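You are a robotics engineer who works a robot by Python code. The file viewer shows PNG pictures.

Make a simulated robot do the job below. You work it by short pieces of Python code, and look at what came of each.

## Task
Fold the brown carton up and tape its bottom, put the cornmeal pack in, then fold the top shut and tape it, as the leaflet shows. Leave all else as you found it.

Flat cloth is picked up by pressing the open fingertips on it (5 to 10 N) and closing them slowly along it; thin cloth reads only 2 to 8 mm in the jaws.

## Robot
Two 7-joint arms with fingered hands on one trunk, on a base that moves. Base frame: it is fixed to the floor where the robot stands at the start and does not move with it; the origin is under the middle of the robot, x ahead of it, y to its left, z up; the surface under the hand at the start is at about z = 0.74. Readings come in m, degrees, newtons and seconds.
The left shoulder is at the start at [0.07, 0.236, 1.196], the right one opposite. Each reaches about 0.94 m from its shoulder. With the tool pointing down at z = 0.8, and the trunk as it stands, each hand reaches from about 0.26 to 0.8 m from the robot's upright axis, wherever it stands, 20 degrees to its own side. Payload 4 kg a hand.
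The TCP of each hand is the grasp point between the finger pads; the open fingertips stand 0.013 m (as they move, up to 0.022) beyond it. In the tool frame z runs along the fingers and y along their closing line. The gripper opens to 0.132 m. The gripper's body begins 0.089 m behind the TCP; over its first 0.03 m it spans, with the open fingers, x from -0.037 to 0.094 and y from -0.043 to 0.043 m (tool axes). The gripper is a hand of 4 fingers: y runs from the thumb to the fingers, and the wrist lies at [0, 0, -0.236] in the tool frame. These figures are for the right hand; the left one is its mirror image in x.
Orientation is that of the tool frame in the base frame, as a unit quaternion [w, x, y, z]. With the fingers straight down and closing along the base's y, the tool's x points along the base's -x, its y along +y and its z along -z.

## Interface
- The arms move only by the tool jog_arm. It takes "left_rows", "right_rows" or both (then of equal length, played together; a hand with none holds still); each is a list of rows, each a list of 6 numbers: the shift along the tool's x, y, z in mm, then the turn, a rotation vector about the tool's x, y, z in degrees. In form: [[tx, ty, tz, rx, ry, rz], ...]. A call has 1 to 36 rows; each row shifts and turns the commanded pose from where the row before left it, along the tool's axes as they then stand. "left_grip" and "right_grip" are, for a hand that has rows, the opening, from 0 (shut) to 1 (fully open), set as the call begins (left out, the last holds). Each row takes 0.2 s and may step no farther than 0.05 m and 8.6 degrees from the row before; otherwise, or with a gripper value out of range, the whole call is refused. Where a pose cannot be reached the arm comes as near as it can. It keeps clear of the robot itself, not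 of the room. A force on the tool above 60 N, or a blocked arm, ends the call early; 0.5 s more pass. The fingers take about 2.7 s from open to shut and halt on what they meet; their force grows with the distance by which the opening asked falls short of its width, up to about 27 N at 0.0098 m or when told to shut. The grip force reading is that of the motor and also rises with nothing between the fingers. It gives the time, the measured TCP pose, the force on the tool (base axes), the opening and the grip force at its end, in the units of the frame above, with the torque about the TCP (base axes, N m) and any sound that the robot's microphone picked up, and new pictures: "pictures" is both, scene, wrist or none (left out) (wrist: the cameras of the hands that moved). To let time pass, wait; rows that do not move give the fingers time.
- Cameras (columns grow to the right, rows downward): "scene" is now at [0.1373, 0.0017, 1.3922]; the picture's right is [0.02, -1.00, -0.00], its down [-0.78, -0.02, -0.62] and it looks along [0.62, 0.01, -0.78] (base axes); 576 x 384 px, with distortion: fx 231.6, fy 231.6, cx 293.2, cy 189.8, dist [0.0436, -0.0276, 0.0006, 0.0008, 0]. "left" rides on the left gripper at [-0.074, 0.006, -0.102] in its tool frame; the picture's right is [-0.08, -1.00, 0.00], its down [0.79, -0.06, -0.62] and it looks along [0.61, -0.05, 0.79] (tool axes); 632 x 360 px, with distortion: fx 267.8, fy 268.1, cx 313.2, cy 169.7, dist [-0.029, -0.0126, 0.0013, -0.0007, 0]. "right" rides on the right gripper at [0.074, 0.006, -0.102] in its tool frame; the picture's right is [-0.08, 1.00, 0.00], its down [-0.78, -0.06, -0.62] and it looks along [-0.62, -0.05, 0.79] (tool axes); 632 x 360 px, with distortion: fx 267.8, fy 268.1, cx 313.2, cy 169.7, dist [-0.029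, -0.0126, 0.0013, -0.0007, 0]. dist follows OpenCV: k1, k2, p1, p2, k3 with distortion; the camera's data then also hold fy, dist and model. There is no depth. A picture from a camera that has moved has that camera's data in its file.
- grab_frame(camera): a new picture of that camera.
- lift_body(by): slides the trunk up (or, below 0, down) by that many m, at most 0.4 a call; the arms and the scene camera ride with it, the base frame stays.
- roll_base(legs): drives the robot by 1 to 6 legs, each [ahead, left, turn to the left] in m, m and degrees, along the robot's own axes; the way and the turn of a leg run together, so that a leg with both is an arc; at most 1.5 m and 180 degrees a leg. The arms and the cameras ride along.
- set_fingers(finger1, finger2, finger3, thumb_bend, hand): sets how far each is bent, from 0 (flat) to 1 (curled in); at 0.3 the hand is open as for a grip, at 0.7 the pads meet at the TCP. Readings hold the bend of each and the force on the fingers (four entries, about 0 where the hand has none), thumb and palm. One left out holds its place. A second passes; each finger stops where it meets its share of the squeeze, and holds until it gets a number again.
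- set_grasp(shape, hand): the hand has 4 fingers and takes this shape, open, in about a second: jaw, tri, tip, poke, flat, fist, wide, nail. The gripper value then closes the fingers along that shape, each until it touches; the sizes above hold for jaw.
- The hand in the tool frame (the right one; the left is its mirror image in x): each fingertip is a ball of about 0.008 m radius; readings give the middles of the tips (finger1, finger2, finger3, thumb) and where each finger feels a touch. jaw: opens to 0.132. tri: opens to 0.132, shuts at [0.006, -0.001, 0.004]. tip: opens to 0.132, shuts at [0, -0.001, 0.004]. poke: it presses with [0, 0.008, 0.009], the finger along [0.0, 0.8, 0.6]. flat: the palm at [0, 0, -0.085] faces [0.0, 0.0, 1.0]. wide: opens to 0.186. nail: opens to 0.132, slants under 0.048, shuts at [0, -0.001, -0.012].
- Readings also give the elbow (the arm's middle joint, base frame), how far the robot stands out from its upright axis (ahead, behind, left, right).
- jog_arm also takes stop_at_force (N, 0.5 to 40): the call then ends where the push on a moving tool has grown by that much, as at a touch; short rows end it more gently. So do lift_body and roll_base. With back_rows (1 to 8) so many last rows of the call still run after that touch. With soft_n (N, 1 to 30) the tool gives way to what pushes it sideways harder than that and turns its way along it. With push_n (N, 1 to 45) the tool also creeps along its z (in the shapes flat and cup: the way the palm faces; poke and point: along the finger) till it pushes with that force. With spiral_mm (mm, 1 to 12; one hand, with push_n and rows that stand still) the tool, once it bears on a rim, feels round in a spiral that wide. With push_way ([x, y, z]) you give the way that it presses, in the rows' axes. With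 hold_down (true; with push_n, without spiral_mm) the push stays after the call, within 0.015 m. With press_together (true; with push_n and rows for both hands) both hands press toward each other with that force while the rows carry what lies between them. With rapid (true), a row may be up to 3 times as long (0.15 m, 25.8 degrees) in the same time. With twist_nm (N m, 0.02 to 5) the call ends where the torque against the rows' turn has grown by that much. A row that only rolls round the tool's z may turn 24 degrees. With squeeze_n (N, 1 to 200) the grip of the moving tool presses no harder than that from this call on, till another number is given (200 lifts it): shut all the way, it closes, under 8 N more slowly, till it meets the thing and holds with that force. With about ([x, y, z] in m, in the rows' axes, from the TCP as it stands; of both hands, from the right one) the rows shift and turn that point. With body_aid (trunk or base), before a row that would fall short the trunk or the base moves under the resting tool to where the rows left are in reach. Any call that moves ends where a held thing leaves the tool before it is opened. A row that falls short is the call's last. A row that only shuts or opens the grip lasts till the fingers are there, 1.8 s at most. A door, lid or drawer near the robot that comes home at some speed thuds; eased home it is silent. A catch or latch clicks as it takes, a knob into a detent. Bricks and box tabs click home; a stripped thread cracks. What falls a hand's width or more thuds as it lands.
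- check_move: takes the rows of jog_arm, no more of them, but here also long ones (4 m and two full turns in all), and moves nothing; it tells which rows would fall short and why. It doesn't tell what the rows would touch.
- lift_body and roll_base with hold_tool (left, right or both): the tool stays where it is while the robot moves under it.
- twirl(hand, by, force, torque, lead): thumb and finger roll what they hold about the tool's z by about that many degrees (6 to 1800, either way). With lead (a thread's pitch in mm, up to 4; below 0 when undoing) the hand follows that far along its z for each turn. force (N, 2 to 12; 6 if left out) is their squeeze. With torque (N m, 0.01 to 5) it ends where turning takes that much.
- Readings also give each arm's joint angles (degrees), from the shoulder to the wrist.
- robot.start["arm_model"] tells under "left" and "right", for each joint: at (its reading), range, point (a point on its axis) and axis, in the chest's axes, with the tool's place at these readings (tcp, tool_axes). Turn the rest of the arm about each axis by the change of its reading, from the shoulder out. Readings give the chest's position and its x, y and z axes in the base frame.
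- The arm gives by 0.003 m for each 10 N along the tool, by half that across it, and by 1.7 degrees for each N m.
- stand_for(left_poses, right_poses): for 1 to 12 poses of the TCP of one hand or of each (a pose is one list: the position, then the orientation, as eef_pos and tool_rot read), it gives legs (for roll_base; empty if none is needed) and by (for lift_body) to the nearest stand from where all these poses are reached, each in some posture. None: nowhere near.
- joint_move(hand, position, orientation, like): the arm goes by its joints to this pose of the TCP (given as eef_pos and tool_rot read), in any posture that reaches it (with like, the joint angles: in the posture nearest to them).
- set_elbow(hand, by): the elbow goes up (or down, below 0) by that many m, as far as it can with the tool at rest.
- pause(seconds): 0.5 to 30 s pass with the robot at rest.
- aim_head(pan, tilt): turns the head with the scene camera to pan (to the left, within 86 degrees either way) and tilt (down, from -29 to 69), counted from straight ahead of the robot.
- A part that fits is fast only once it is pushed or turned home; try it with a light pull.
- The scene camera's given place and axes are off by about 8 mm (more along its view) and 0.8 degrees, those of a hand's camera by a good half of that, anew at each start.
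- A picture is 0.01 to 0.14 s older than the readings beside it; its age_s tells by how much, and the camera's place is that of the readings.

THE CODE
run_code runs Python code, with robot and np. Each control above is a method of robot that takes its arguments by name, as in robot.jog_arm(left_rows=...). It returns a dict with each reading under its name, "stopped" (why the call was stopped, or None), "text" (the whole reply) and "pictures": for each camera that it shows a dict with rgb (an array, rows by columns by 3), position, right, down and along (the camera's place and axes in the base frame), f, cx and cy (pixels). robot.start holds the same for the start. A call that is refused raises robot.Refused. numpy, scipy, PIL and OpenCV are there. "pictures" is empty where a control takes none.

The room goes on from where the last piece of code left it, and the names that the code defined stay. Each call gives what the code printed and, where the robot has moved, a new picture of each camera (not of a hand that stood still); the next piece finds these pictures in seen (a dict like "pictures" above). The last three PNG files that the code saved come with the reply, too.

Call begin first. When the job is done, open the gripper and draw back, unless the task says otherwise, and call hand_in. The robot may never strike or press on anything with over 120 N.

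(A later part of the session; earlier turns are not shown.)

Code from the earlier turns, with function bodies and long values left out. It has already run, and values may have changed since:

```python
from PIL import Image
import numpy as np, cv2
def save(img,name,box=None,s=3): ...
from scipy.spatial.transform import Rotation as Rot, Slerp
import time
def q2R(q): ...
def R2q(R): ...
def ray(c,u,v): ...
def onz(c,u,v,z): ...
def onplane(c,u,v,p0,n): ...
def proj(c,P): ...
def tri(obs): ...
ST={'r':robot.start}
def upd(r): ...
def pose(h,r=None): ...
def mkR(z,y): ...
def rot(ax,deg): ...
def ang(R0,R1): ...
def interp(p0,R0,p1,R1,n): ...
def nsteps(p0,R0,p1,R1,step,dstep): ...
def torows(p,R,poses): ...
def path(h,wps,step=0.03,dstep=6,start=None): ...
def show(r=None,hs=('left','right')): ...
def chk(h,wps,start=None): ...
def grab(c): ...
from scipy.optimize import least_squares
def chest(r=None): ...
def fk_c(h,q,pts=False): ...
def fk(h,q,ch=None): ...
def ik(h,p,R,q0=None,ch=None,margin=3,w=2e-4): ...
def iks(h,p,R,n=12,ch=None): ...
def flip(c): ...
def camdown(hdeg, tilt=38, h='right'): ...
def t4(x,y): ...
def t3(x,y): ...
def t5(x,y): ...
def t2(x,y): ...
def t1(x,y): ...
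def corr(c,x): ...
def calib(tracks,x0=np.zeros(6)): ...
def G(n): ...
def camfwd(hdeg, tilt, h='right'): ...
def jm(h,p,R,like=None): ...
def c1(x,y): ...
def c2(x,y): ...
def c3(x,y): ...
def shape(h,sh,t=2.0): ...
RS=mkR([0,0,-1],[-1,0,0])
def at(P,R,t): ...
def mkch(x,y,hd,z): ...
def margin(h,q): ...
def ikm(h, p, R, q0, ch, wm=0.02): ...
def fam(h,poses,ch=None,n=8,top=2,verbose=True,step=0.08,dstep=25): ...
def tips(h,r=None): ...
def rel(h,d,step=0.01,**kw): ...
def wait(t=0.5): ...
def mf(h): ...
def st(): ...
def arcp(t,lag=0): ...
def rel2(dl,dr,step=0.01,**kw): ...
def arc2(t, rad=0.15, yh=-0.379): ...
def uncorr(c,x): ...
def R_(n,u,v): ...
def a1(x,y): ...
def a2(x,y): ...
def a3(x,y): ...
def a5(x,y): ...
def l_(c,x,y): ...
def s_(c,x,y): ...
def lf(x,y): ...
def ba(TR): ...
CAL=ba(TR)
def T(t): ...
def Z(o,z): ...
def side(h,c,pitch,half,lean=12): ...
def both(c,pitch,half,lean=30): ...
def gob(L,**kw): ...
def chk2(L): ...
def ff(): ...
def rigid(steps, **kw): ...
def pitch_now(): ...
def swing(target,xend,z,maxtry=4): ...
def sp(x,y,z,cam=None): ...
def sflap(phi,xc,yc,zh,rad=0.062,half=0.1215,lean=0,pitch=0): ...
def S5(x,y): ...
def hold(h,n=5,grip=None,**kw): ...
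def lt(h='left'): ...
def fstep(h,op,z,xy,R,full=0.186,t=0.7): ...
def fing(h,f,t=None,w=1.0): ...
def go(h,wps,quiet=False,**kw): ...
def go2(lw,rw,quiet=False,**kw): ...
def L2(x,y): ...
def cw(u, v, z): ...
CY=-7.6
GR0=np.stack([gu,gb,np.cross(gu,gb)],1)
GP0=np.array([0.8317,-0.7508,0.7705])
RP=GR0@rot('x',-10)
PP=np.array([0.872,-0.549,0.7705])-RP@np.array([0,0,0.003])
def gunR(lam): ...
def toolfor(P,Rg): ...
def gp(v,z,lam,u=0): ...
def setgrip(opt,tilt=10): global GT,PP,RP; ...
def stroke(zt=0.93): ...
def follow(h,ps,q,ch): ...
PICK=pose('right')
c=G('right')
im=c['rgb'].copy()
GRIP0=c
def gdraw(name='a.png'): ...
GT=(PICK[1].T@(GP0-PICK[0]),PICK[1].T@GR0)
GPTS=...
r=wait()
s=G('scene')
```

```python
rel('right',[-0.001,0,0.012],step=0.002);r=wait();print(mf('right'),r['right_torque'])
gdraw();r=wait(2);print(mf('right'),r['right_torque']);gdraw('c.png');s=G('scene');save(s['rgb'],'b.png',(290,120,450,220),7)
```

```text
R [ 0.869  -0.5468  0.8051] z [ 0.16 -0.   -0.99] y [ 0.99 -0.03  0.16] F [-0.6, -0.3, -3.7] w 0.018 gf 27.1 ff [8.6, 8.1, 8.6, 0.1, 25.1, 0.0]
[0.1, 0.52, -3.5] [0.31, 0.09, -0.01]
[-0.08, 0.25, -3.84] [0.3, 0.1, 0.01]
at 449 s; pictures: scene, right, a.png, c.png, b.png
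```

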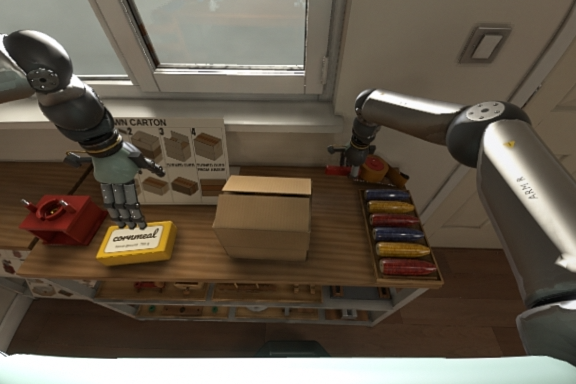

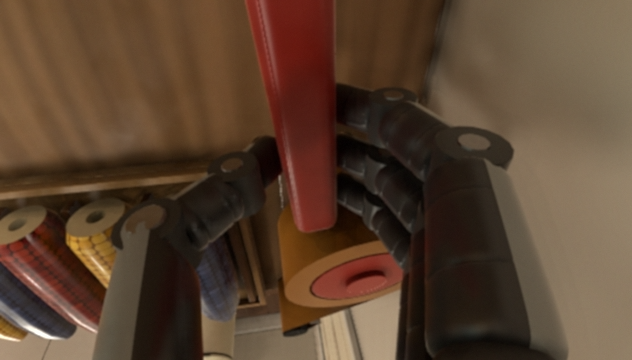

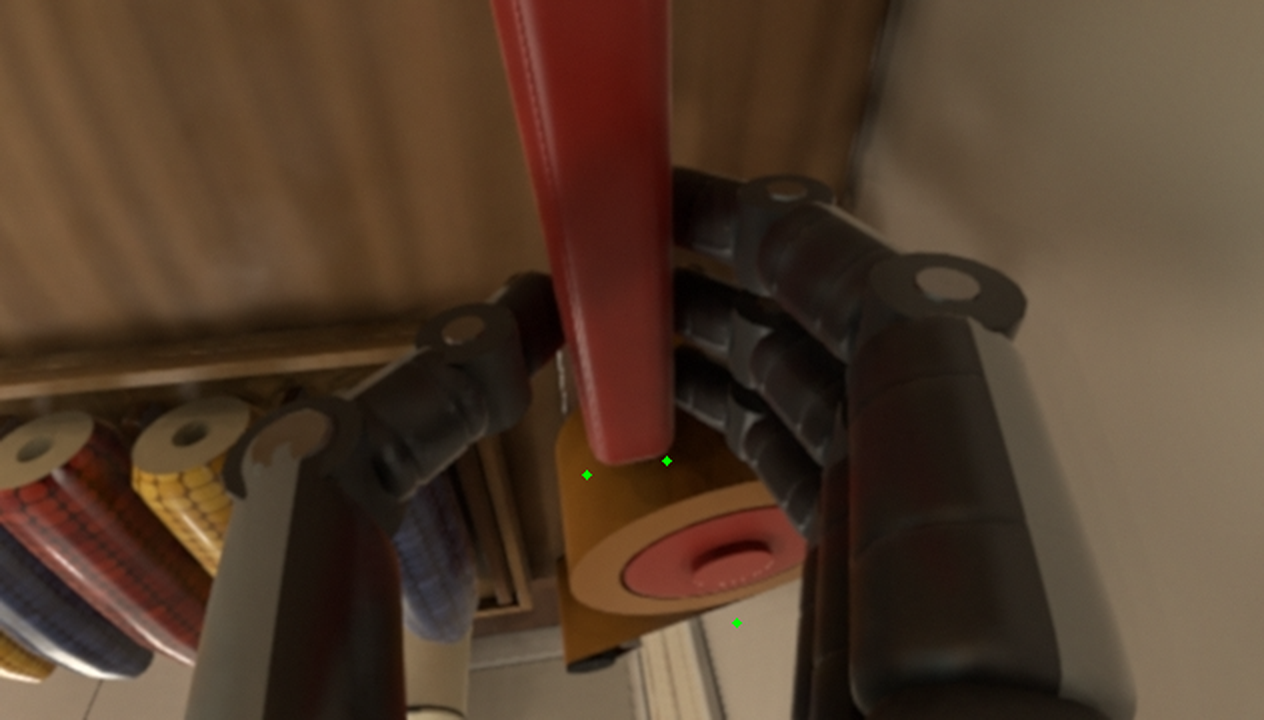

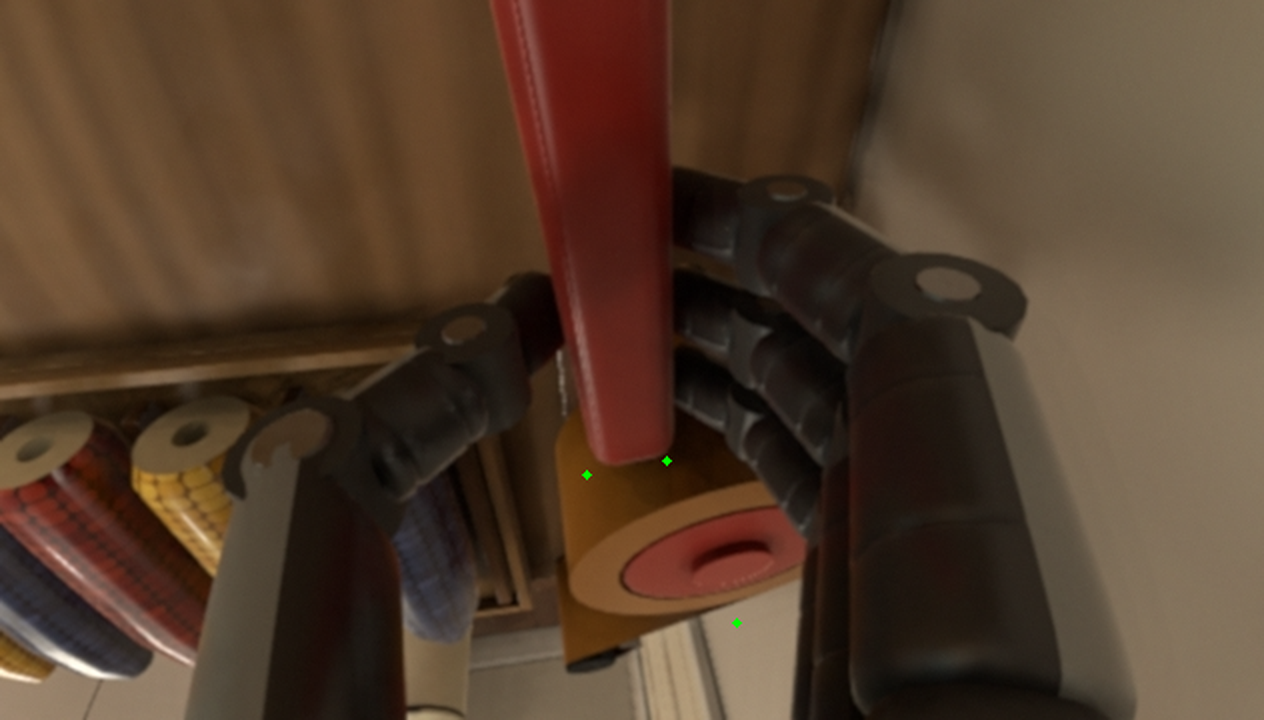

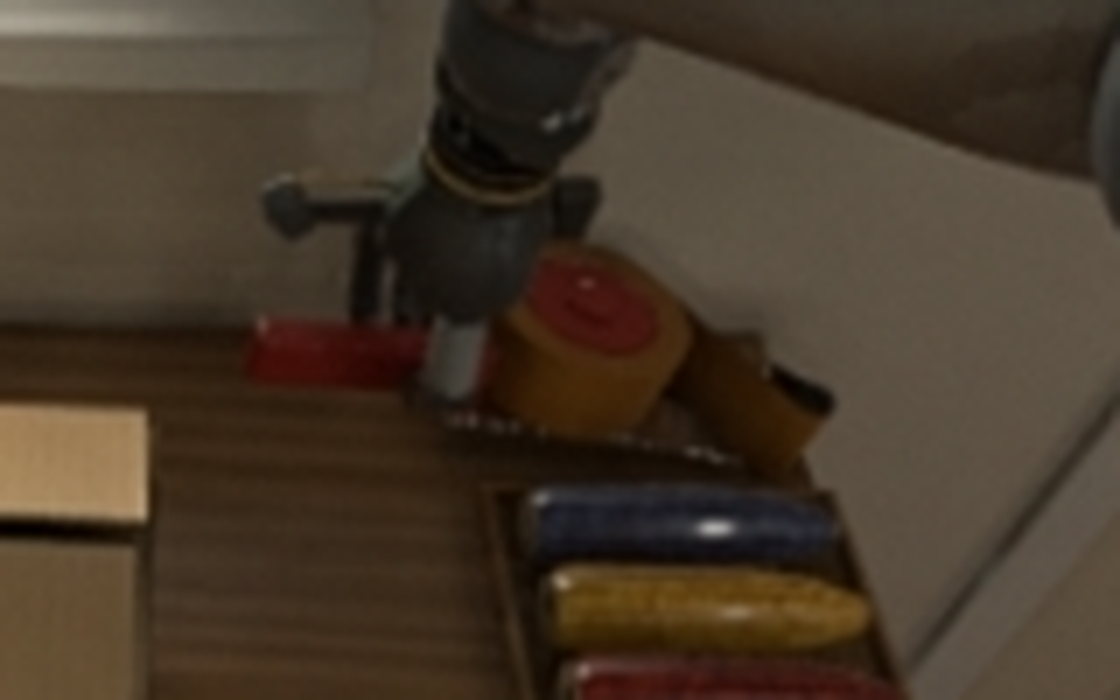

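```python
nose=np.array([0.832,-0.755,0.742]);ax=rot('z',-6.3)@np.array([1.,0,0])
def pivot(h,c,ax,degs,shift=lambda a:np.zeros(3)):
    p,R=pose(h);return [(c+rot(ax,a)@(p-c)+shift(a),rot(ax,a)@R) for a in degs]
W=pivot('right',nose,ax,[10,20,30,40])
W.append((W[-1][0]+[-0.02,0.02,0.04],W[-1][1]));W.append((W[-1][0]+[-0.12,0.06,0.08],W[-1][1]))
chk('right',W);print(W[3][0]);print(ST['r']['right_joint angles'])
```

```text
every row is in reach
right fingertips at the last pose, as now bent (base frame): [[0.736, -0.54, 1.06], [0.736, -0.558, 1.045], [0.736, -0.575, 1.031], [0.703, -0.554, 1.041]]
[ 0.8592 -0.6365  0.9257]
[90.7, 15.0, -121.5, 47.7, -58.2, 15.6, 126.9]
at 449 s; pictures: scene
```

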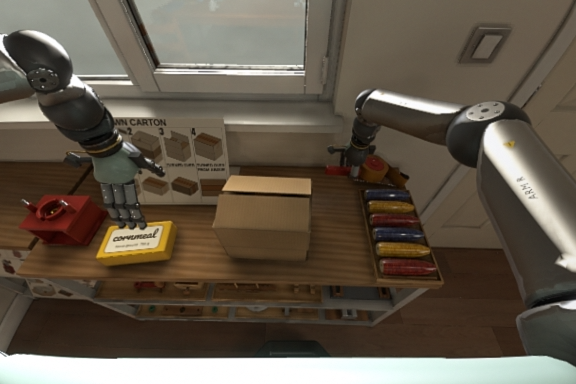

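```python
go('right',pivot('right',nose,ax,np.arange(2.5,26,2.5),lambda a:np.array([0,0,0.0004*a])),step=0.012,dstep=3);r=wait();print(mf('right'),r['right_torque'])
gdraw();s=G('scene');save(s['rgb'],'b.png',(290,100,470,220),6)
```

```text
R [ 0.8667 -0.5943  0.8982] z [ 0.2   0.41 -0.89] y [ 0.98 -0.1   0.18] F [0.4, -0.1, -3.5] w 0.0181 gf 26.3 ff [7.5, 8.0, 8.7, 0.1, 24.4, 0.0]
[0.03, 0.31, -3.82] [0.25, 0.07, -0.02]
at 453 s; pictures: scene, right, a.png, b.png
```

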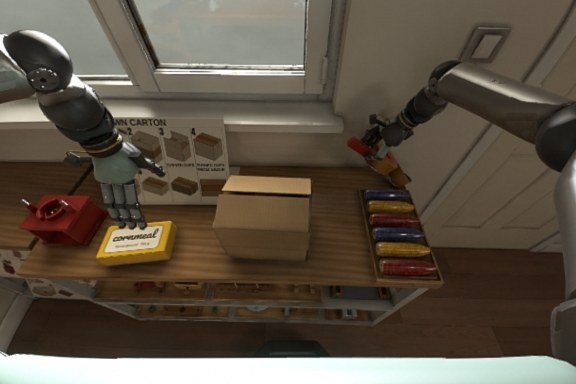

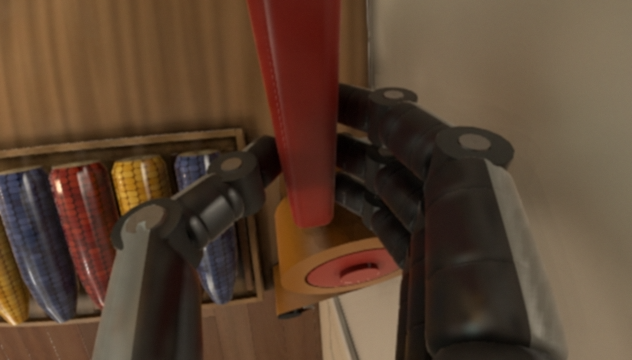

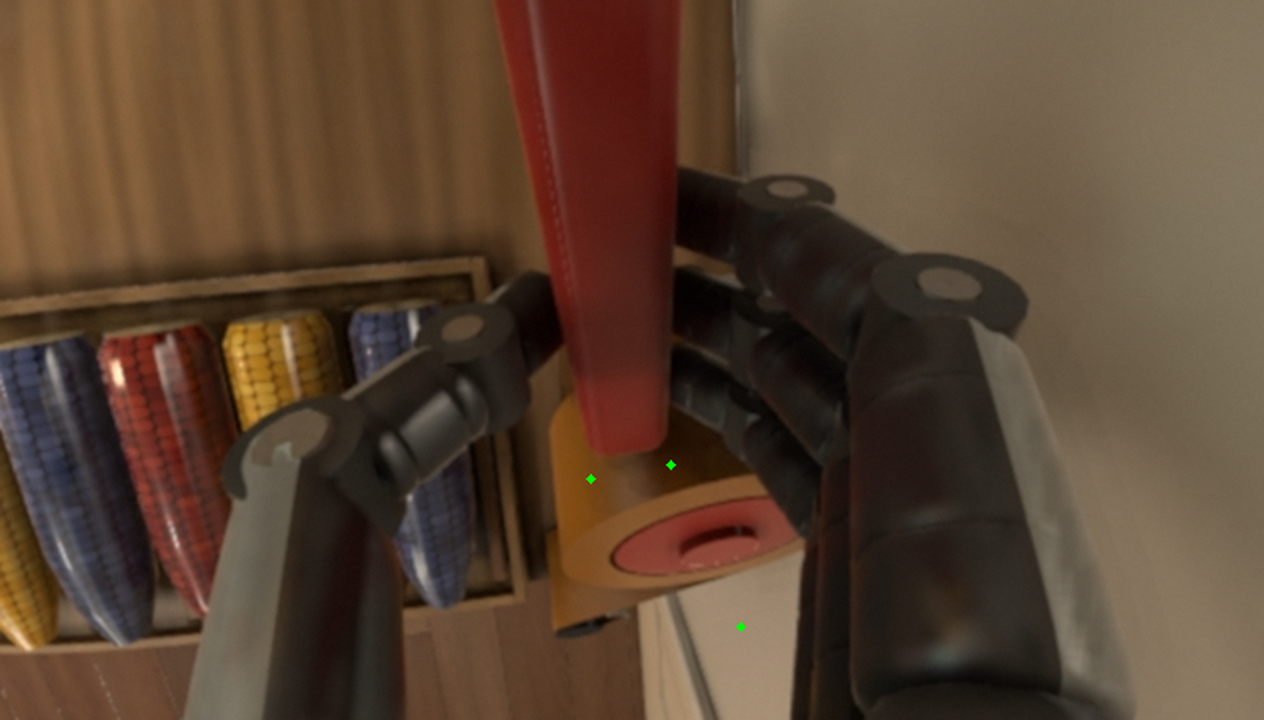

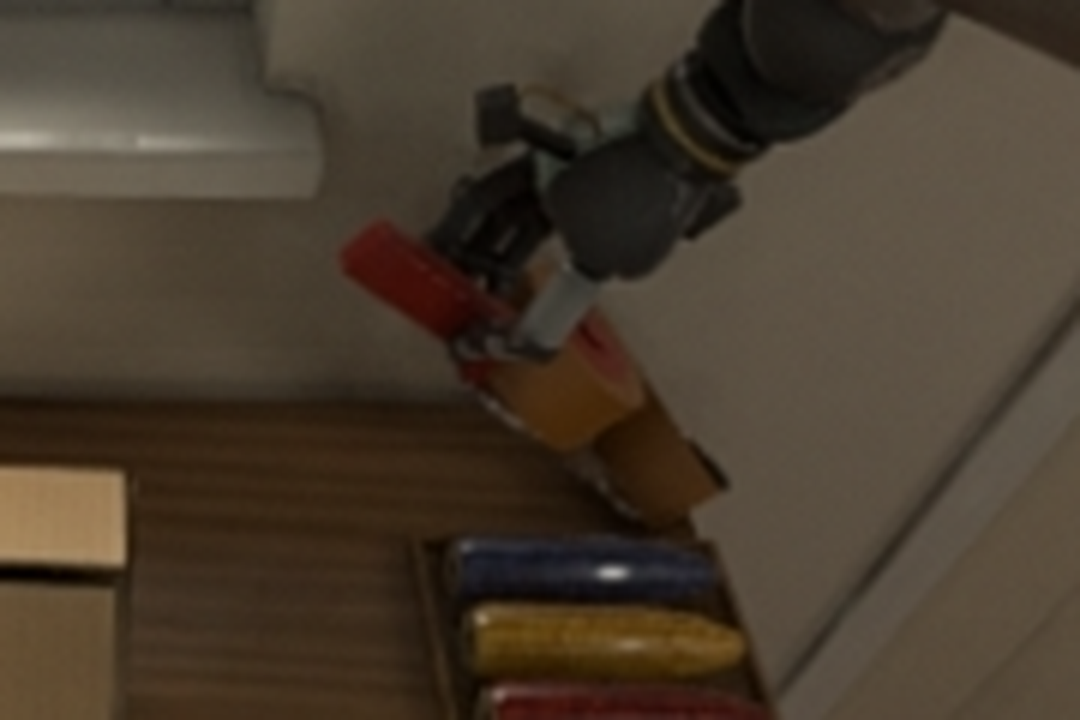

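```python
W=pivot('right',nose+[0,0,0.01],ax,[5,10,15,20],lambda a:np.array([-0.0005*a,0.0015*a,0.0025*a]))
W.append((W[-1][0]+[-0.10,0.05,0.05],rot(ax,10)@W[-1][1]))
chk('right',W)
go('right',W,step=0.015,dstep=4);r=wait();print(mf('right'),r['right_torque'],r['right_joint angles'])
gdraw();s=G('scene');save(s['rgb'],'b.png',(290,80,500,240),5)
```

```text
every row is in reach
right fingertips at the last pose, as now bent (base frame): [[0.765, -0.56, 1.065], [0.765, -0.574, 1.046], [0.765, -0.587, 1.027], [0.732, -0.569, 1.042]]
R [ 0.7495 -0.573   1.0438] z [ 0.24  0.8  -0.55] y [ 0.97 -0.19  0.15] F [0.2, -0.4, -4.1] w 0.0179 gf 27.0 ff [7.6, 8.0, 8.9, 0.0, 24.6, 0.0]
[-0.07, -0.32, -4.05] [0.13, 0.11, 0.0] [92.9, 65.2, -90.5, 87.5, -51.1, 43.9, 131.7]
at 457 s; pictures: scene, right, a.png, b.png
```

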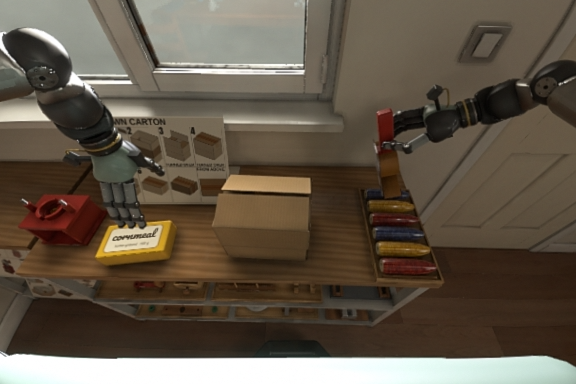

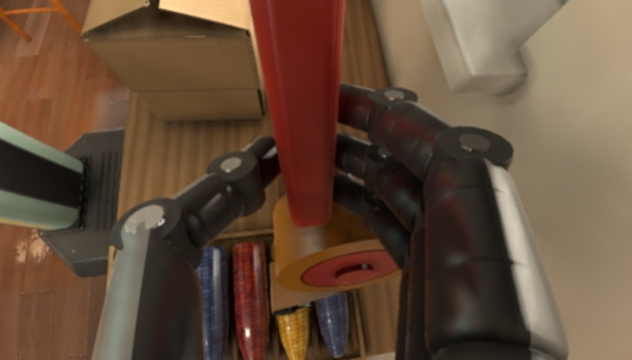

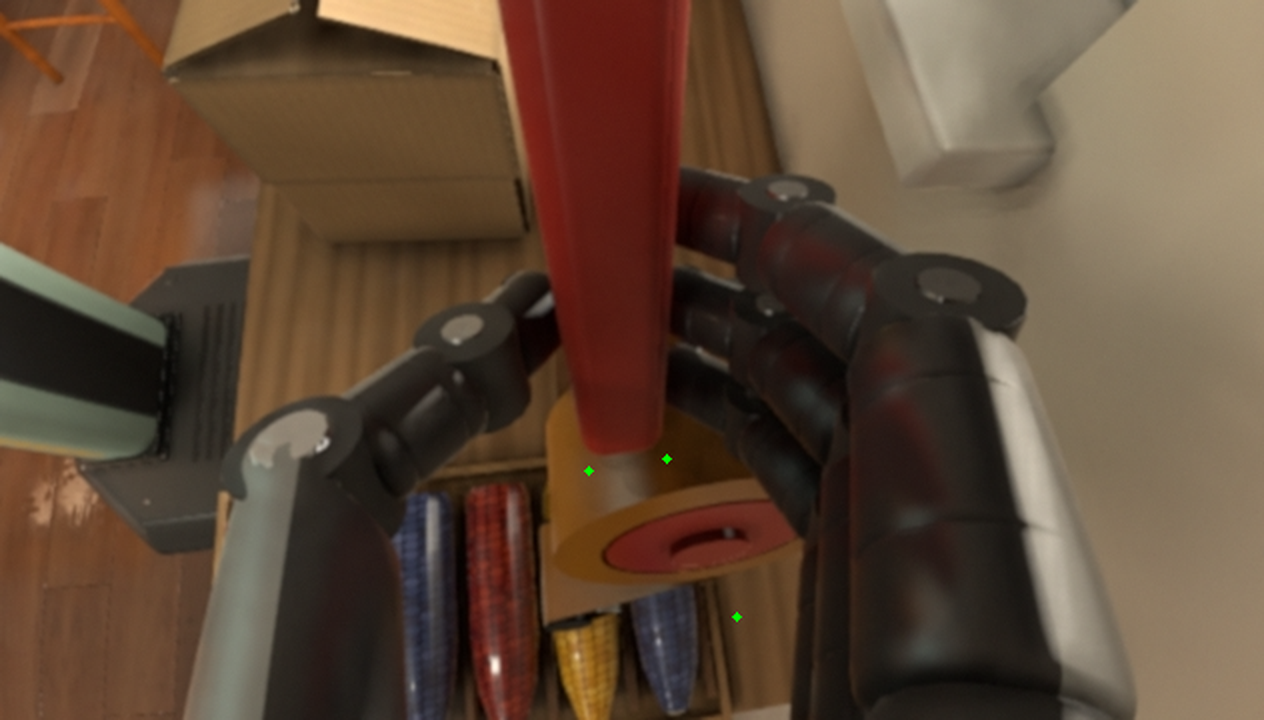

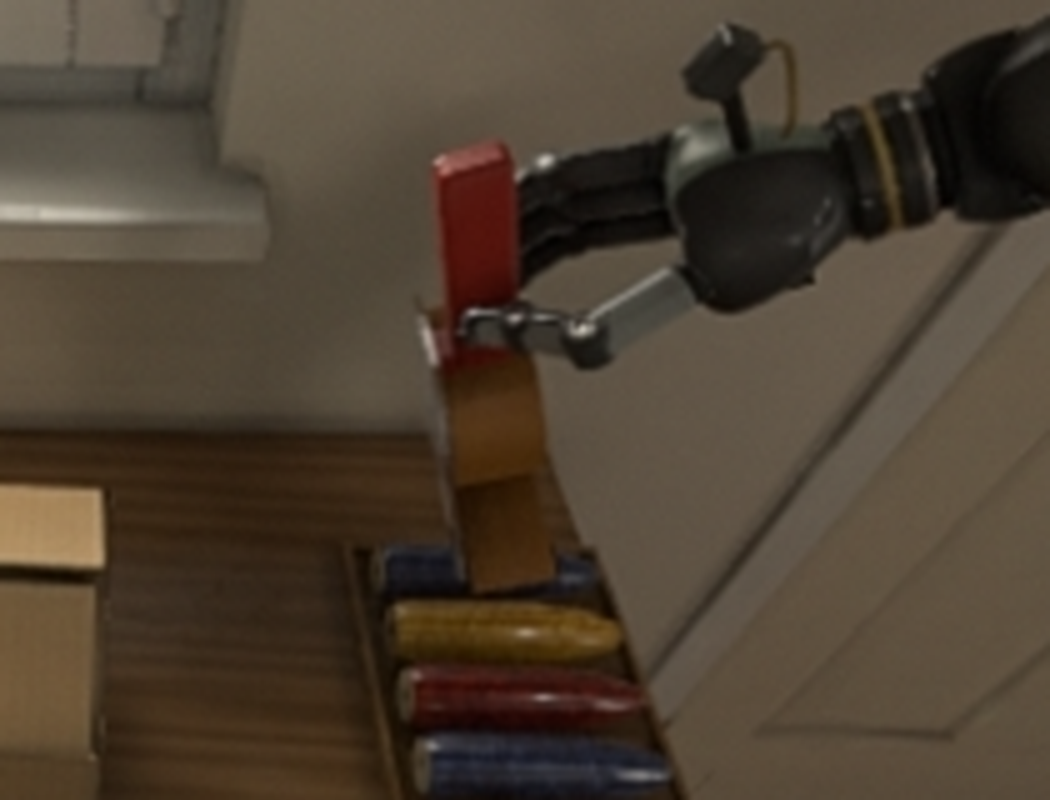

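```python
# gun model in its own frame (x=u, y=b, z: knob side is -z)
def circ(c,r,z,n=40): t=np.linspace(0,2*np.pi,n);return np.stack([c[0]+r*np.cos(t),c[1]+r*np.sin(t),z+0*t],1)
ROLL=(0.104,0.0603)
HB=[0.163,0.292,0.0236,0.0446,-0.0145,0.0145]
def boxe(b):
    P=[np.array([b[i],b[2+j],b[4+k]]) for i in(0,1) for j in(0,1) for k in(0,1)]
    return [np.linspace(P[i],P[j],12) for i in range(8) for j in range(i+1,8) if bin(i^j).count('1')==1]
GM=[circ(ROLL,0.055,-0.0255),circ(ROLL,0.038,-0.026),circ(ROLL,0.0135,-0.030),circ(ROLL,0.055,0.0235),circ((0,0),0.0125,-0.0265),circ((0,0),0.0125,0.0245),np.array([[0.0115,0.0256,-0.026],[0.0115,0.0256,0.025]])]+boxe(HB)
def overlay(c,lines,name,box=None,sc=2,col=(0,255,0),flipit=False):
    im=cv2.resize(c['rgb'],None,fx=sc,fy=sc,interpolation=cv2.INTER_CUBIC)
    for Ls in lines:
        Ls=np.array(Ls);ok=((Ls-c['position'])@c['along'])>0.02
        X=Ls-c['position'];ok&=np.abs(X@c['right'])<1.5*(X@c['along']);ok&=np.abs(X@c['down'])<1.1*(X@c['along'])
        if ok.sum()<2: continue
        uv=(proj(c,Ls[ok])+0.5)*sc-0.5;cv2.polylines(im,[np.round(uv*4).astype(np.int32)],False,col,1,cv2.LINE_AA,2)
    if box: im=im[int(box[1]*sc):int(box[3]*sc),int(box[0]*sc):int(box[2]*sc)]
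    if flipit: im=im[::-1,::-1]
    Image.fromarray(np.ascontiguousarray(im)).save(name)
def gunw(GT_=None,ps=None):
    g=GT_ or GT;p,R=ps or pose('right');return p+R@g[0],R@g[1]
def gunlines(GT_=None,ps=None):
    P,Rg=gunw(GT_,ps);return [P+L@Rg.T for L in GM]
GTP=GT
overlay(GRIP0,gunlines(GTP,PICK),'c.png')
def gmod(x,G0=None):
    G0=G0 or GTP;Q=Rot.from_rotvec(x[:3]).as_matrix();c0=np.array([0,0,0.004]);return (c0+Q@(G0[0]-c0)+x[3:],Q@G0[1])
def gfit(obs,G0=None,sig=(0.15,0.3,0.1,0.003,0.001,0.003),ps=None):
    # obs: (cam,u,v,model) ; model = point or polyline in the gun frame
    def f(x):
        P,Rg=gunw(gmod(x,G0),ps);res=[]
        for c,u,v,m in obs:
            m=np.array(m,float)
            if m.ndim==1: res+=list(proj(c,P+Rg@m)[0]-[u,v])
            else:
                uv=proj(c,P+m@Rg.T);a=uv[:-1];d=uv[1:]-a;t=np.clip((([u,v]-a)*d).sum(1)/(d*d).sum(1),0,1);res.append(np.min(np.linalg.norm(a+d*t[:,None]-[u,v],axis=1)))
        return np.r_[res,x/np.array(sig)]
    s_=least_squares(f,np.array([0,0.2,0,0,0,0]) if G0 is None else np.zeros(6),x_scale=[.05,.05,.05,.003,.003,.003]);print('deg',np.degrees(s_.x[:3]).round(1),'mm',(s_.x[3:]*1000).round(1),'res',s_.fun[:-6].round(1));return gmod(s_.x,G0)
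c=G('right');s=G('scene')
HUB=circ(ROLL,0.038,-0.026,80);RTOP=circ(ROLL,0.055,-0.0255,80)
obs=[(c,580/2,624/2,[0,0,-0.0265]),(c,711/2,549/2,[*ROLL,-0.030])]+[(c,u/2,v/2,HUB) for u,v in [(603,553),(650,518),(740,502),(660,574),(760,560)]]+[(c,u/2,v/2,RTOP) for u,v in [(553,558),(600,517),(700,484),(640,583)]]
obs+=[(s,290+473/5,80+155/5,[0.292,0.034,0]),(s,290+557/5,80+577/5,[-0.003,-0.011,-0.0255]),(s,290+474/5,80+592/5,[-0.003,-0.011,0.0235])]
GT=gfit(obs)
overlay(c,gunlines(),'a.png');overlay(s,gunlines(),'b.png',(330,80,470,220),6)
print(GT,gunw())
```

```text
deg [-1.8 14.7  2.1] mm [-1.4  0.1 -0.4] res [-1.4 -0.7  1.2  2.3  0.3  1.3  0.7  0.1  1.5  0.2  1.3  0.5  0.7  0.7  2.  -0.  -0.9 -0.1 -1.1]
(array([-0.1999, -0.0405,  0.0469]), array([[ 0.9685, -0.0021,  0.249 ],
       [ 0.0331,  0.9922, -0.1205],
       [-0.2468,  0.1249,  0.961 ]])) (array([ 0.7237, -0.6431,  0.8483]), array([[-0.0395,  0.9931,  0.1108],
       [ 0.3541, -0.0898,  0.9309],
       [ 0.9344,  0.076 , -0.3481]]))
at 457 s; pictures: c.png, a.png, b.png
```

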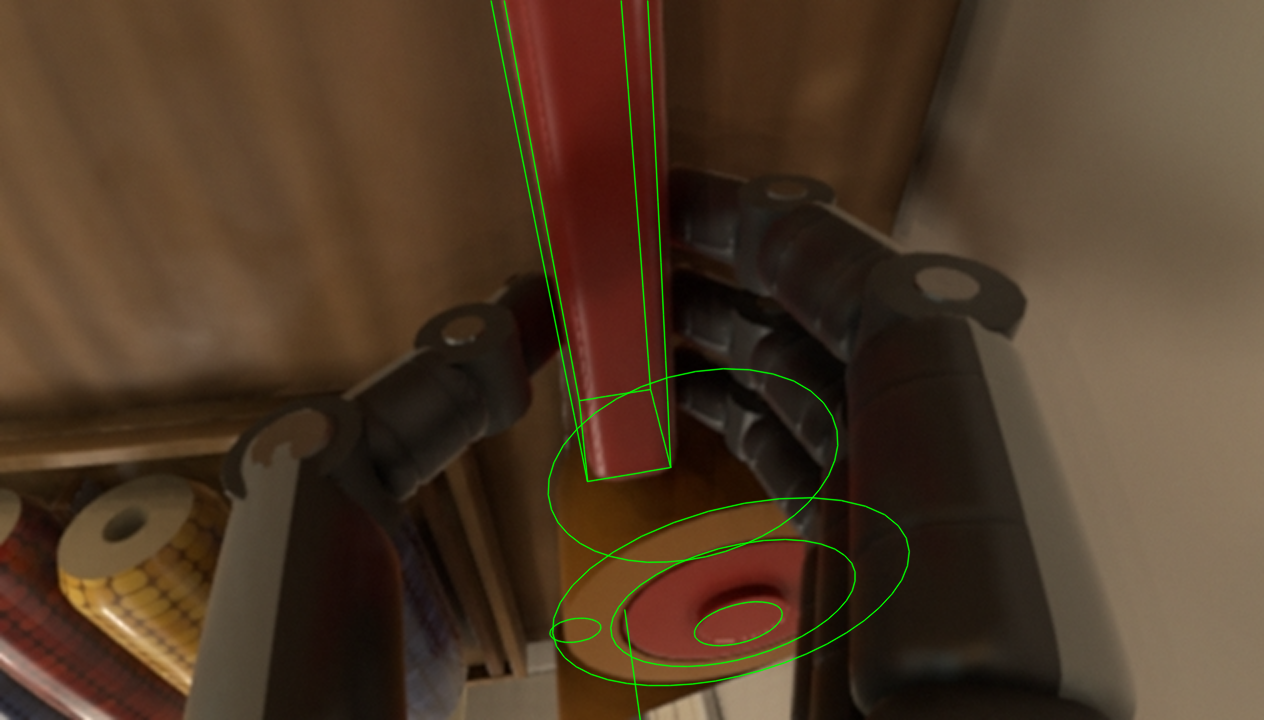

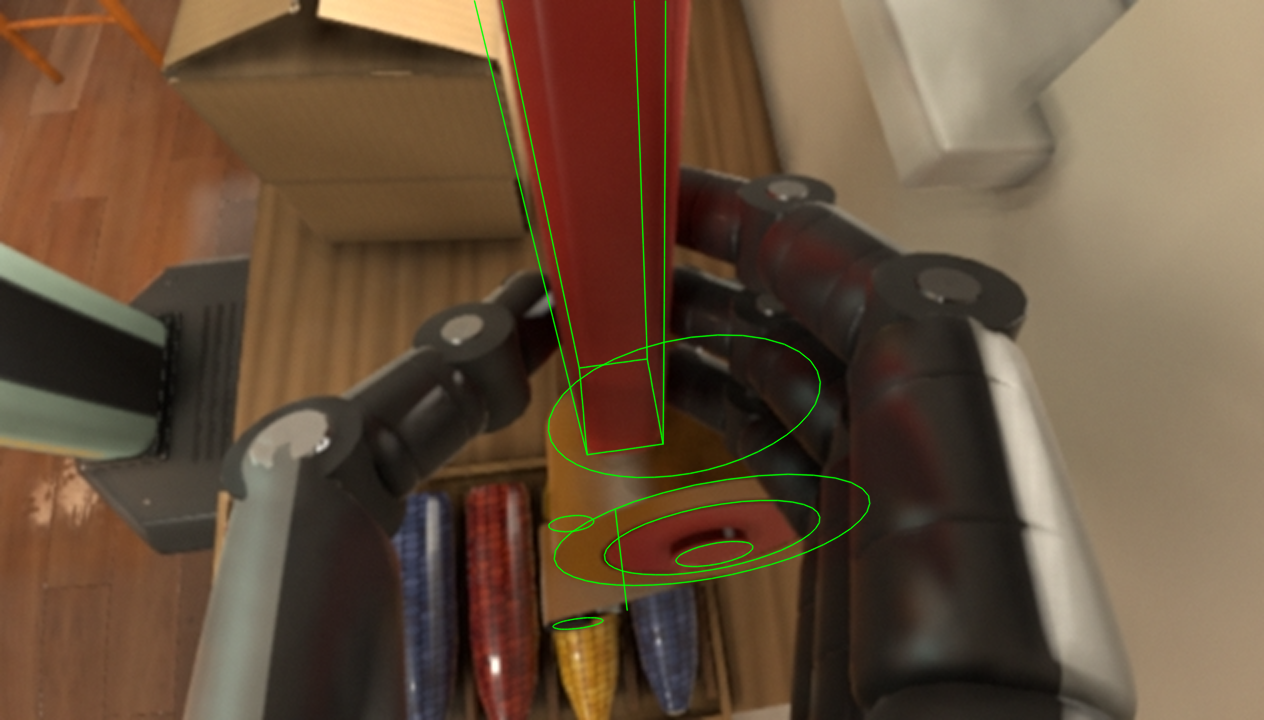

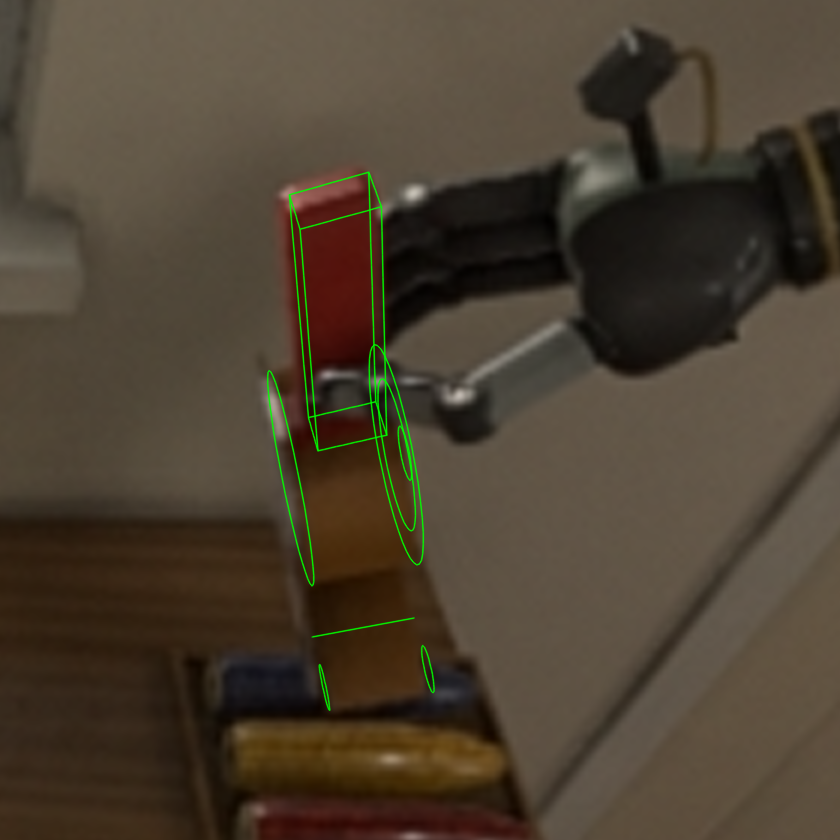

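```python
def armpts(h,q,ch):
    p,R,P=fk(h,q,ch);seg=[(P[1],P[3],0.06),(P[3],P[4],0.05),(P[4],P[5],0.05),(P[5],p-R[:,2]*0.09,0.048),(p-R[:,2]*0.09,p,0.04)]
    sx=1 if h=='right' else -1
    seg.append((p+R@[0,0,-0.11],p+R@[sx*0.08,0,-0.105],0.02))
    if h=='right':
        Pg,Rg=p+R@GT[0],R@GT[1];seg+=[(Pg,Pg+Rg@[0.29,0.034,0],0.03)]
    out=[]
    for a,b,r_ in seg:
        for t in np.linspace(0,1,7): out.append(np.r_[a+(b-a)*t,r_])
    return np.array(out)
def clear(A,B): return np.min(np.linalg.norm(A[:,None,:3]-B[None,:,:3],axis=2)-A[:,None,3]-B[None,:,3])
def stroke(zt=0.93): return [gp(-0.135,zt-0.05,-8),gp(-0.12,zt+0.012,0),gp(-0.03,zt+0.012,10),gp(0.04,zt+0.012,30),gp(0.12,zt+0.012,55),gp(0.135,zt-0.05,60)]
def lposes(zt=0.93):
    return [(cw(0,0.075,zt+0.013),rot('z',CY)@RS),at(cw(0.06,-0.02,zt+0.008),rot('z',CY)@rot('y',8)@RS,np.array([0,0.074,0.005]))]
t0=time.time();res=[]
for hd in (-35,-48,-60):
  for y in (0.08,0.16,0.24):
    for dx in (0.15,0.225):
      for z in (1.30,1.42):
        x=dx+0.11*y;ch=mkch(x,y,hd,z)
        m1,Q=follow('right',stroke(),[10,30,-17,84,-6,6,142],ch)
        m2,Q2=follow('left',lposes(),[90,25,-110,70,-60,10,-10],ch)
        c1_=min(clear(armpts('right',q,ch),armpts('left',Q2[0],ch)) for q in Q[:3]);c2_=min(clear(armpts('right',q,ch),armpts('left',Q2[1],ch)) for q in Q[2:])
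        res.append((round(min(m1,m2)),round(m1),round(m2),hd,round(x,2),y,z,round(c1_,3),round(c2_,3),Q[0].round(0),Q[-1].round(0),Q2[1].round(0),fk('left',Q2[1],ch)[2][3].round(2)))
res.sort(key=lambda r:-r[0])
for r in res[:10]: print(*r)
print(time.time()-t0)
```

```text
9 9 13 -60 0.24 0.16 1.42 0.007 0.026 [ 33.  18. -39.  78. -24.  -9. 130.] [  1. -14. -90.  68.  53.   3.  36.] [  81.   10. -134.   28.  -57.   42.   -5.] [ 0.68 -0.05  1.35]
8 8 17 -60 0.24 0.16 1.3 0.011 0.024 [ 39.  20. -35.  90. -34. -20. 142.] [  2. -13. -90.  90.  55. -10.  19.] [  97.   18. -130.   48.  -65.   38.   -3.] [ 0.72 -0.03  1.32]
2 2 18 -48 0.23 0.08 1.3 0.011 0.03 [ 21.  26. -23. 112. -31. -33. 142.] [-11. -21. -82.  84.  56.   3.  11.] [  98.   12. -129.   54.  -64.   36.   -4.] [ 0.72 -0.04  1.33]
1 1 18 -48 0.23 0.08 1.42 0.007 0.033 [ 15.  28. -32. 101. -14. -19. 130.] [ -7. -22. -82.  59.  59.  12.  32.] [  82.    5. -129.   33.  -61.   34.  -12.] [ 0.69 -0.06  1.35]
1 1 18 -60 0.23 0.08 1.3 0.009 0.059 [ 33.  17. -37. 102. -30. -30. 141.] [-11. -21. -90.  80.  53.   1.  13.] [ 102.   35. -126.   72.  -65.   26.    1.] [ 0.78 -0.03  1.34]
-1 -1 24 -60 0.23 0.08 1.42 0.005 0.063 [ 25.  16. -41.  90. -19. -18. 127.] [-12. -22. -82.  60.  46.  16.  25.] [  85.   31. -121.   59.  -59.   21.   -4.] [ 0.76 -0.05  1.38]
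-2 3 -2 -35 0.23 0.08 1.3 0.011 -0.017 [  5.  29.  -0. 122. -36. -35. 143.] [-12. -20. -74.  89.  59.   7.   8.] [  93.  -15. -146.   28.  -57.   57.   -6.] [ 0.64 -0.04  1.29]
-2 11 -2 -48 0.24 0.16 1.3 0.011 -0.025 [ 26.  28. -17. 101. -37. -24. 143.] [ -2. -11. -81.  95.  57.  -6.  14.] [  92.   -7. -146.   26.  -57.   57.   -2.] [ 0.65 -0.03  1.29]
-2 -2 -2 -60 0.17 0.16 1.3 0.011 -0.016 [ 46.  10. -38.  76. -30. -20. 136.] [ 12. -22. -92.  75.  54. -15.  32.] [  91.   11. -146.   25.  -61.   57.  -11.] [ 0.62 -0.05  1.28]
-4 17 -4 -60 0.25 0.24 1.3 0.011 -0.029 [ 48.  20. -35.  74. -37.  -9. 139.] [ 14.  -5. -90.  96.  55. -19.  28.] [  91.    2. -146.   24.  -55.   57.    2.] [ 0.66 -0.    1.28]
23.23204731941223
at 457 s; pictures: none, as the robot has not moved
```

```python
def lposes(zt=0.93):
    return [(cw(0,0.075,zt+0.013),rot('z',CY)@RS),at(cw(0.06,0.06,zt+0.008),rot('z',CY)@rot('x',-12)@rot('y',5)@RS,np.array([0,0.074,0.005]))]
t0=time.time();res=[]
for hd in (-45,-55,-65,-75):
  for y in (0.16,0.20,0.24):
      for z in (1.28,1.35,1.42):
        x=0.228+0.11*y;ch=mkch(x,y,hd,z)
        m1,Q=follow('right',stroke(),[30,20,-37,84,-26,-10,135],ch)
        m2,Q2=follow('left',lposes(),[90,25,-110,70,-60,10,-10],ch)
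        c1_=min(clear(armpts('right',q,ch),armpts('left',Q2[0],ch)) for q in Q[:3]);c2_=min(clear(armpts('right',q,ch),armpts('left',Q2[1],ch)) for q in Q[2:])
        res.append((round(min(m1,m2)),round(m1),round(m2),hd,round(x,2),y,z,round(c1_,3),round(c2_,3),Q[0].round(0),Q[-1].round(0),Q2[1].round(0),fk('left',Q2[1],ch)[2][3].round(2)))
res.sort(key=lambda r:-r[0])
for r in res[:12]: print(*r)
r=robot.aim_head(pan=86,tilt=55);save(r['pictures']['scene']['rgb'],'a.png',None,2);SL=corr(r['pictures']['scene'],CAL['scene']);upd(robot.aim_head(pan=0,tilt=51));
```

```text
21 21 23 -55 0.25 0.24 1.35 0.011 0.049 [ 40.  26. -32.  77. -33.  -7. 138.] [ 10.  -2. -86.  91.  55. -12.  31.] [  91.   23. -118.   58.  -54.   21.   -1.] [0.77 0.11 1.34]
19 19 23 -45 0.25 0.2 1.35 0.011 0.042 [ 24.  36. -21.  94. -29. -13. 142.] [  0.  -4. -77.  93.  56.  -5.  22.] [  90.   12. -119.   53.  -54.   24.   -5.] [0.74 0.11 1.34]
19 19 21 -45 0.25 0.24 1.35 0.011 0.022 [ 29.  38. -22.  87. -31.  -8. 142.] [  4.   1. -76.  97.  55.  -8.  25.] [  87.    1. -122.   35.  -56.   32.   -8.] [0.7  0.1  1.32]
19 19 24 -55 0.25 0.24 1.42 0.011 0.049 [ 38.  24. -35.  68. -28.   0. 132.] [  9.  -4. -87.  78.  54.  -4.  41.] [  82.   19. -118.   48.  -50.   20.   -5.] [0.75 0.1  1.36]
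18 18 24 -45 0.25 0.2 1.42 0.01 0.04 [ 22.  35. -26.  87. -22.  -6. 137.] [  0.  -5. -77.  80.  56.   2.  33.] [  81.    8. -119.   41.  -52.   23.  -10.] [0.72 0.09 1.35]
18 18 22 -55 0.25 0.24 1.28 0.011 0.045 [ 43.  26. -27.  82. -40. -13. 142.] [ 10.  -4. -84. 102.  56. -19.  21.] [ 100.   25. -121.   64.  -57.   24.    2.] [0.77 0.12 1.32]
17 17 22 -65 0.25 0.24 1.35 0.011 0.063 [ 49.  13. -40.  63. -34.  -3. 133.] [ 15.  -6. -95.  87.  53. -14.  37.] [  93.   41. -118.   72.  -53.   15.    2.] [0.81 0.11 1.35]
16 16 23 -55 0.25 0.2 1.35 0.011 0.058 [ 36.  26. -32.  85. -31. -12. 139.] [  5.  -7. -86.  88.  55.  -8.  27.] [  92.   31. -118.   69.  -53.   17.   -0.] [0.79 0.11 1.35]
15 15 25 -55 0.25 0.2 1.42 0.009 0.059 [ 33.  24. -35.  77. -25.  -5. 132.] [  5.  -8. -86.  75.  55.  -0.  37.] [  84.   28. -118.   61.  -49.   16.   -3.] [0.78 0.1  1.37]
15 15 20 -65 0.25 0.24 1.28 0.011 0.058 [ 52.  14. -37.  69. -39.  -9. 139.] [ 17.  -7. -94.  97.  54. -23.  29.] [ 102.   43. -121.   77.  -58.   18.    5.] [0.81 0.13 1.32]
15 15 25 -65 0.25 0.24 1.42 0.009 0.064 [ 47.  11. -43.  53. -29.   4. 127.] [ 10.  -8. -92.  74.  49.  -3.  43.] [  84.   38. -118.   65.  -48.   14.   -1.] [0.79 0.1  1.38]
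14 14 24 -45 0.25 0.16 1.35 0.011 0.051 [ 21.  35. -22. 101. -27. -18. 142.] [ -3.  -9. -78.  89.  57.  -1.  20.] [  92.   20. -118.   64.  -53.   19.   -3.] [0.77 0.11 1.35]
at 461 s; pictures: scene, a.png
```

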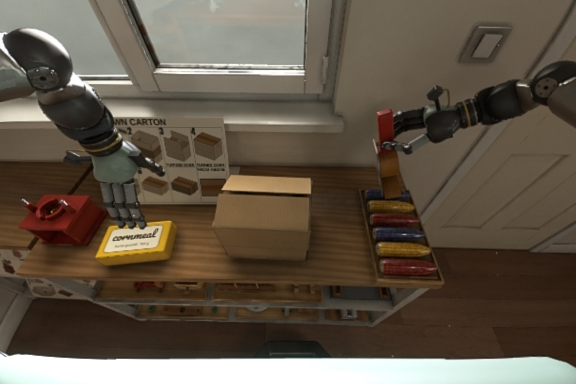

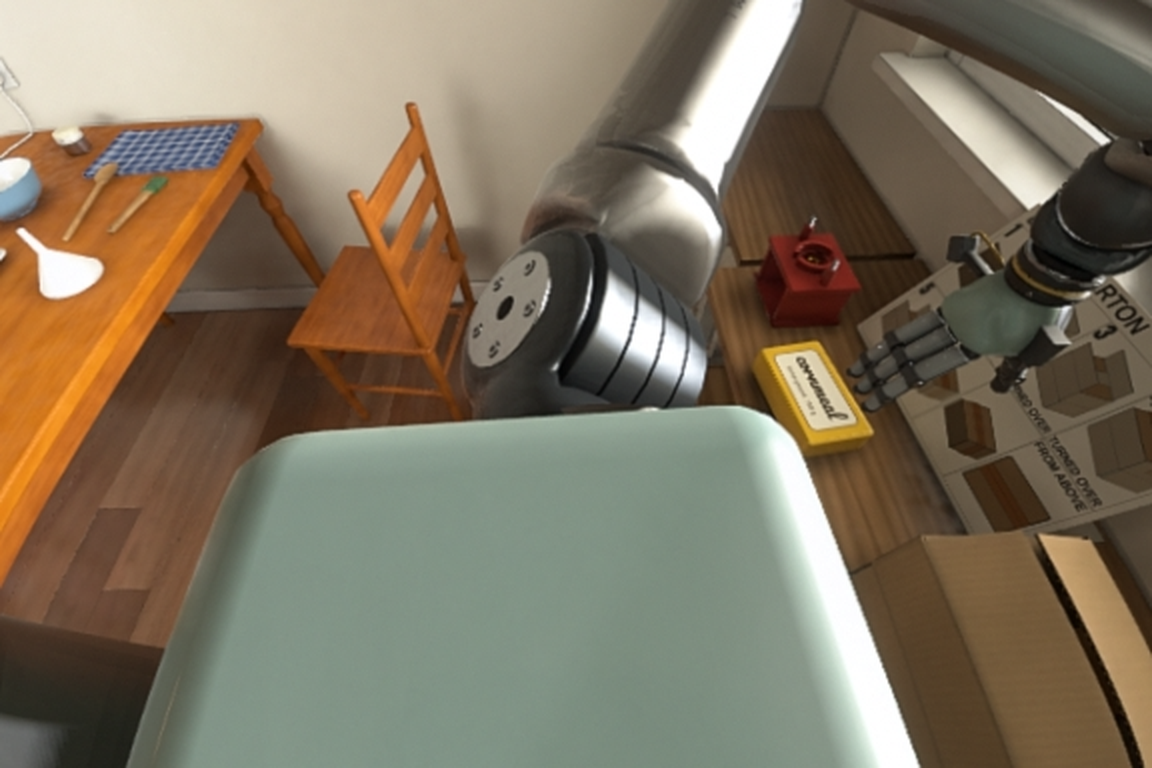

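```python
print('chair',onz(SL,365/2,420/2,0),onz(SL,458/2,418/2,0),onz(SL,430/2,350/2,0.45),onz(SL,355/2,195/2,0.9))
def drive(x,y,hd,**kw):
    X,Y,H=ST['r']['robot x, y, heading'];d=rot('z',-H)[:2,:2]@np.array([x-X,y-Y]);legs=[]
    if np.linalg.norm(d)>0.004: legs.append([float(d[0]),float(d[1]),0])
    if abs(hd-H)>0.7: legs.append([0,0,float(hd-H)])
    r=upd(robot.roll_base(legs=legs,**kw));print(r['robot x, y, heading'],r['stopped']);return r
# hang the gun vertical and draw it nearer
P,Rg=gunw();Q=rot(ax,18)
p,R=pose('right');go('right',[(np.array([0.66,-0.52,1.12]),Q@R)],step=0.02,dstep=4);print(gunw(),ST['r']['right_joint angles'])
rel('left',[-0.03,0,0.05],step=0.03)
r=upd(robot.lift_body(by=0.14));print(r['chest position'],gunw()[0],pose('left')[0])
```

```text
chair [-0.4184  0.7348  0.    ] [-0.0955  0.6928  0.    ] [-0.0683  0.6321  0.45  ] [-0.086   0.6491  0.9   ]
R [ 0.6605 -0.5208  1.1227] z [ 0.26  0.93 -0.28] y [ 0.97 -0.24  0.12] F [-0.6, 0.5, -4.0] w 0.0178 gf 26.9 ff [7.7, 8.0, 9.0, 0.1, 24.9, 0.0]
(array([ 0.6419, -0.5274,  0.9144]), array([[-0.0719,  0.9899,  0.1219],
       [ 0.0526, -0.1183,  0.9916],
       [ 0.996 ,  0.0778, -0.0436]])) [80.4, 82.0, -78.5, 112.1, -26.6, 46.1, 154.5]
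L [0.6208 0.0212 1.0449] z [-0. -0. -1.] y [-0.99  0.14 -0.  ] F [0.6, 0.8, 0.0] w 0.1314 gf 0.0 ff [0.0, 0.0, 0.0, 0.0, 0.1, 0.1]
[0.1651, -0.2781, 1.358] [ 0.6427 -0.5272  1.0528] [0.6213 0.0229 1.1849]
at 466 s; pictures: scene, right, left
```

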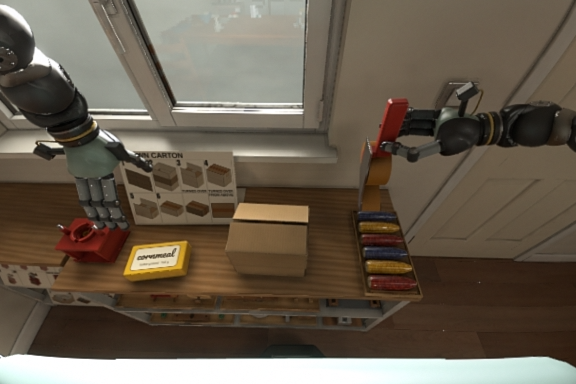

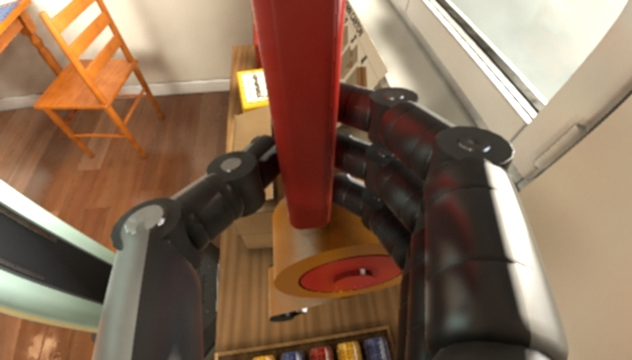

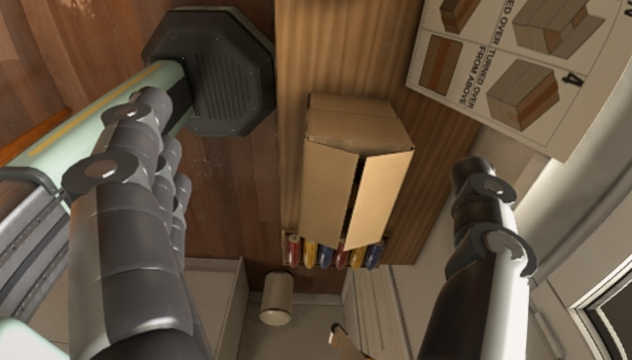

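```python
drive(0.15,0.15,-4.4)
drive(0.15,0.15,-52)
drive(0.225,0.22,-52)
show();print(ST['r']['right_joint angles'],ST['r']['left_joint angles'],ST['r']['stands out'])
r=upd(robot.aim_head(pan=8,tilt=45))
```

```text
[0.1549, 0.1665, -4.9] None
[0.1478, 0.1463, -52.4] None
[0.2255, 0.2202, -52.7] None
L [0.7569 0.079  1.1846] z [-0. -0. -1.] y [-0.56  0.83  0.  ] F [0.3, 0.3, -1.4] w 0.1314 gf 0.1 ff [0.1, 0.0, 0.0, 0.0, 0.0, 0.0]
R [ 0.3792 -0.3122  1.2629] z [ 0.86  0.43 -0.28] y [ 0.47 -0.87  0.12] F [0.4, 0.8, -3.6] w 0.0179 gf 27.0 ff [8.7, 8.6, 6.7, 0.0, 24.4, 0.0]
[81.2, 82.0, -79.9, 112.1, -25.8, 46.2, 154.4] [144.4, 57.6, -132.0, 121.0, -82.1, 25.8, -38.4] [0.567, 0.288, 0.6, 0.643]
at 475 s; pictures: scene, right, left
```

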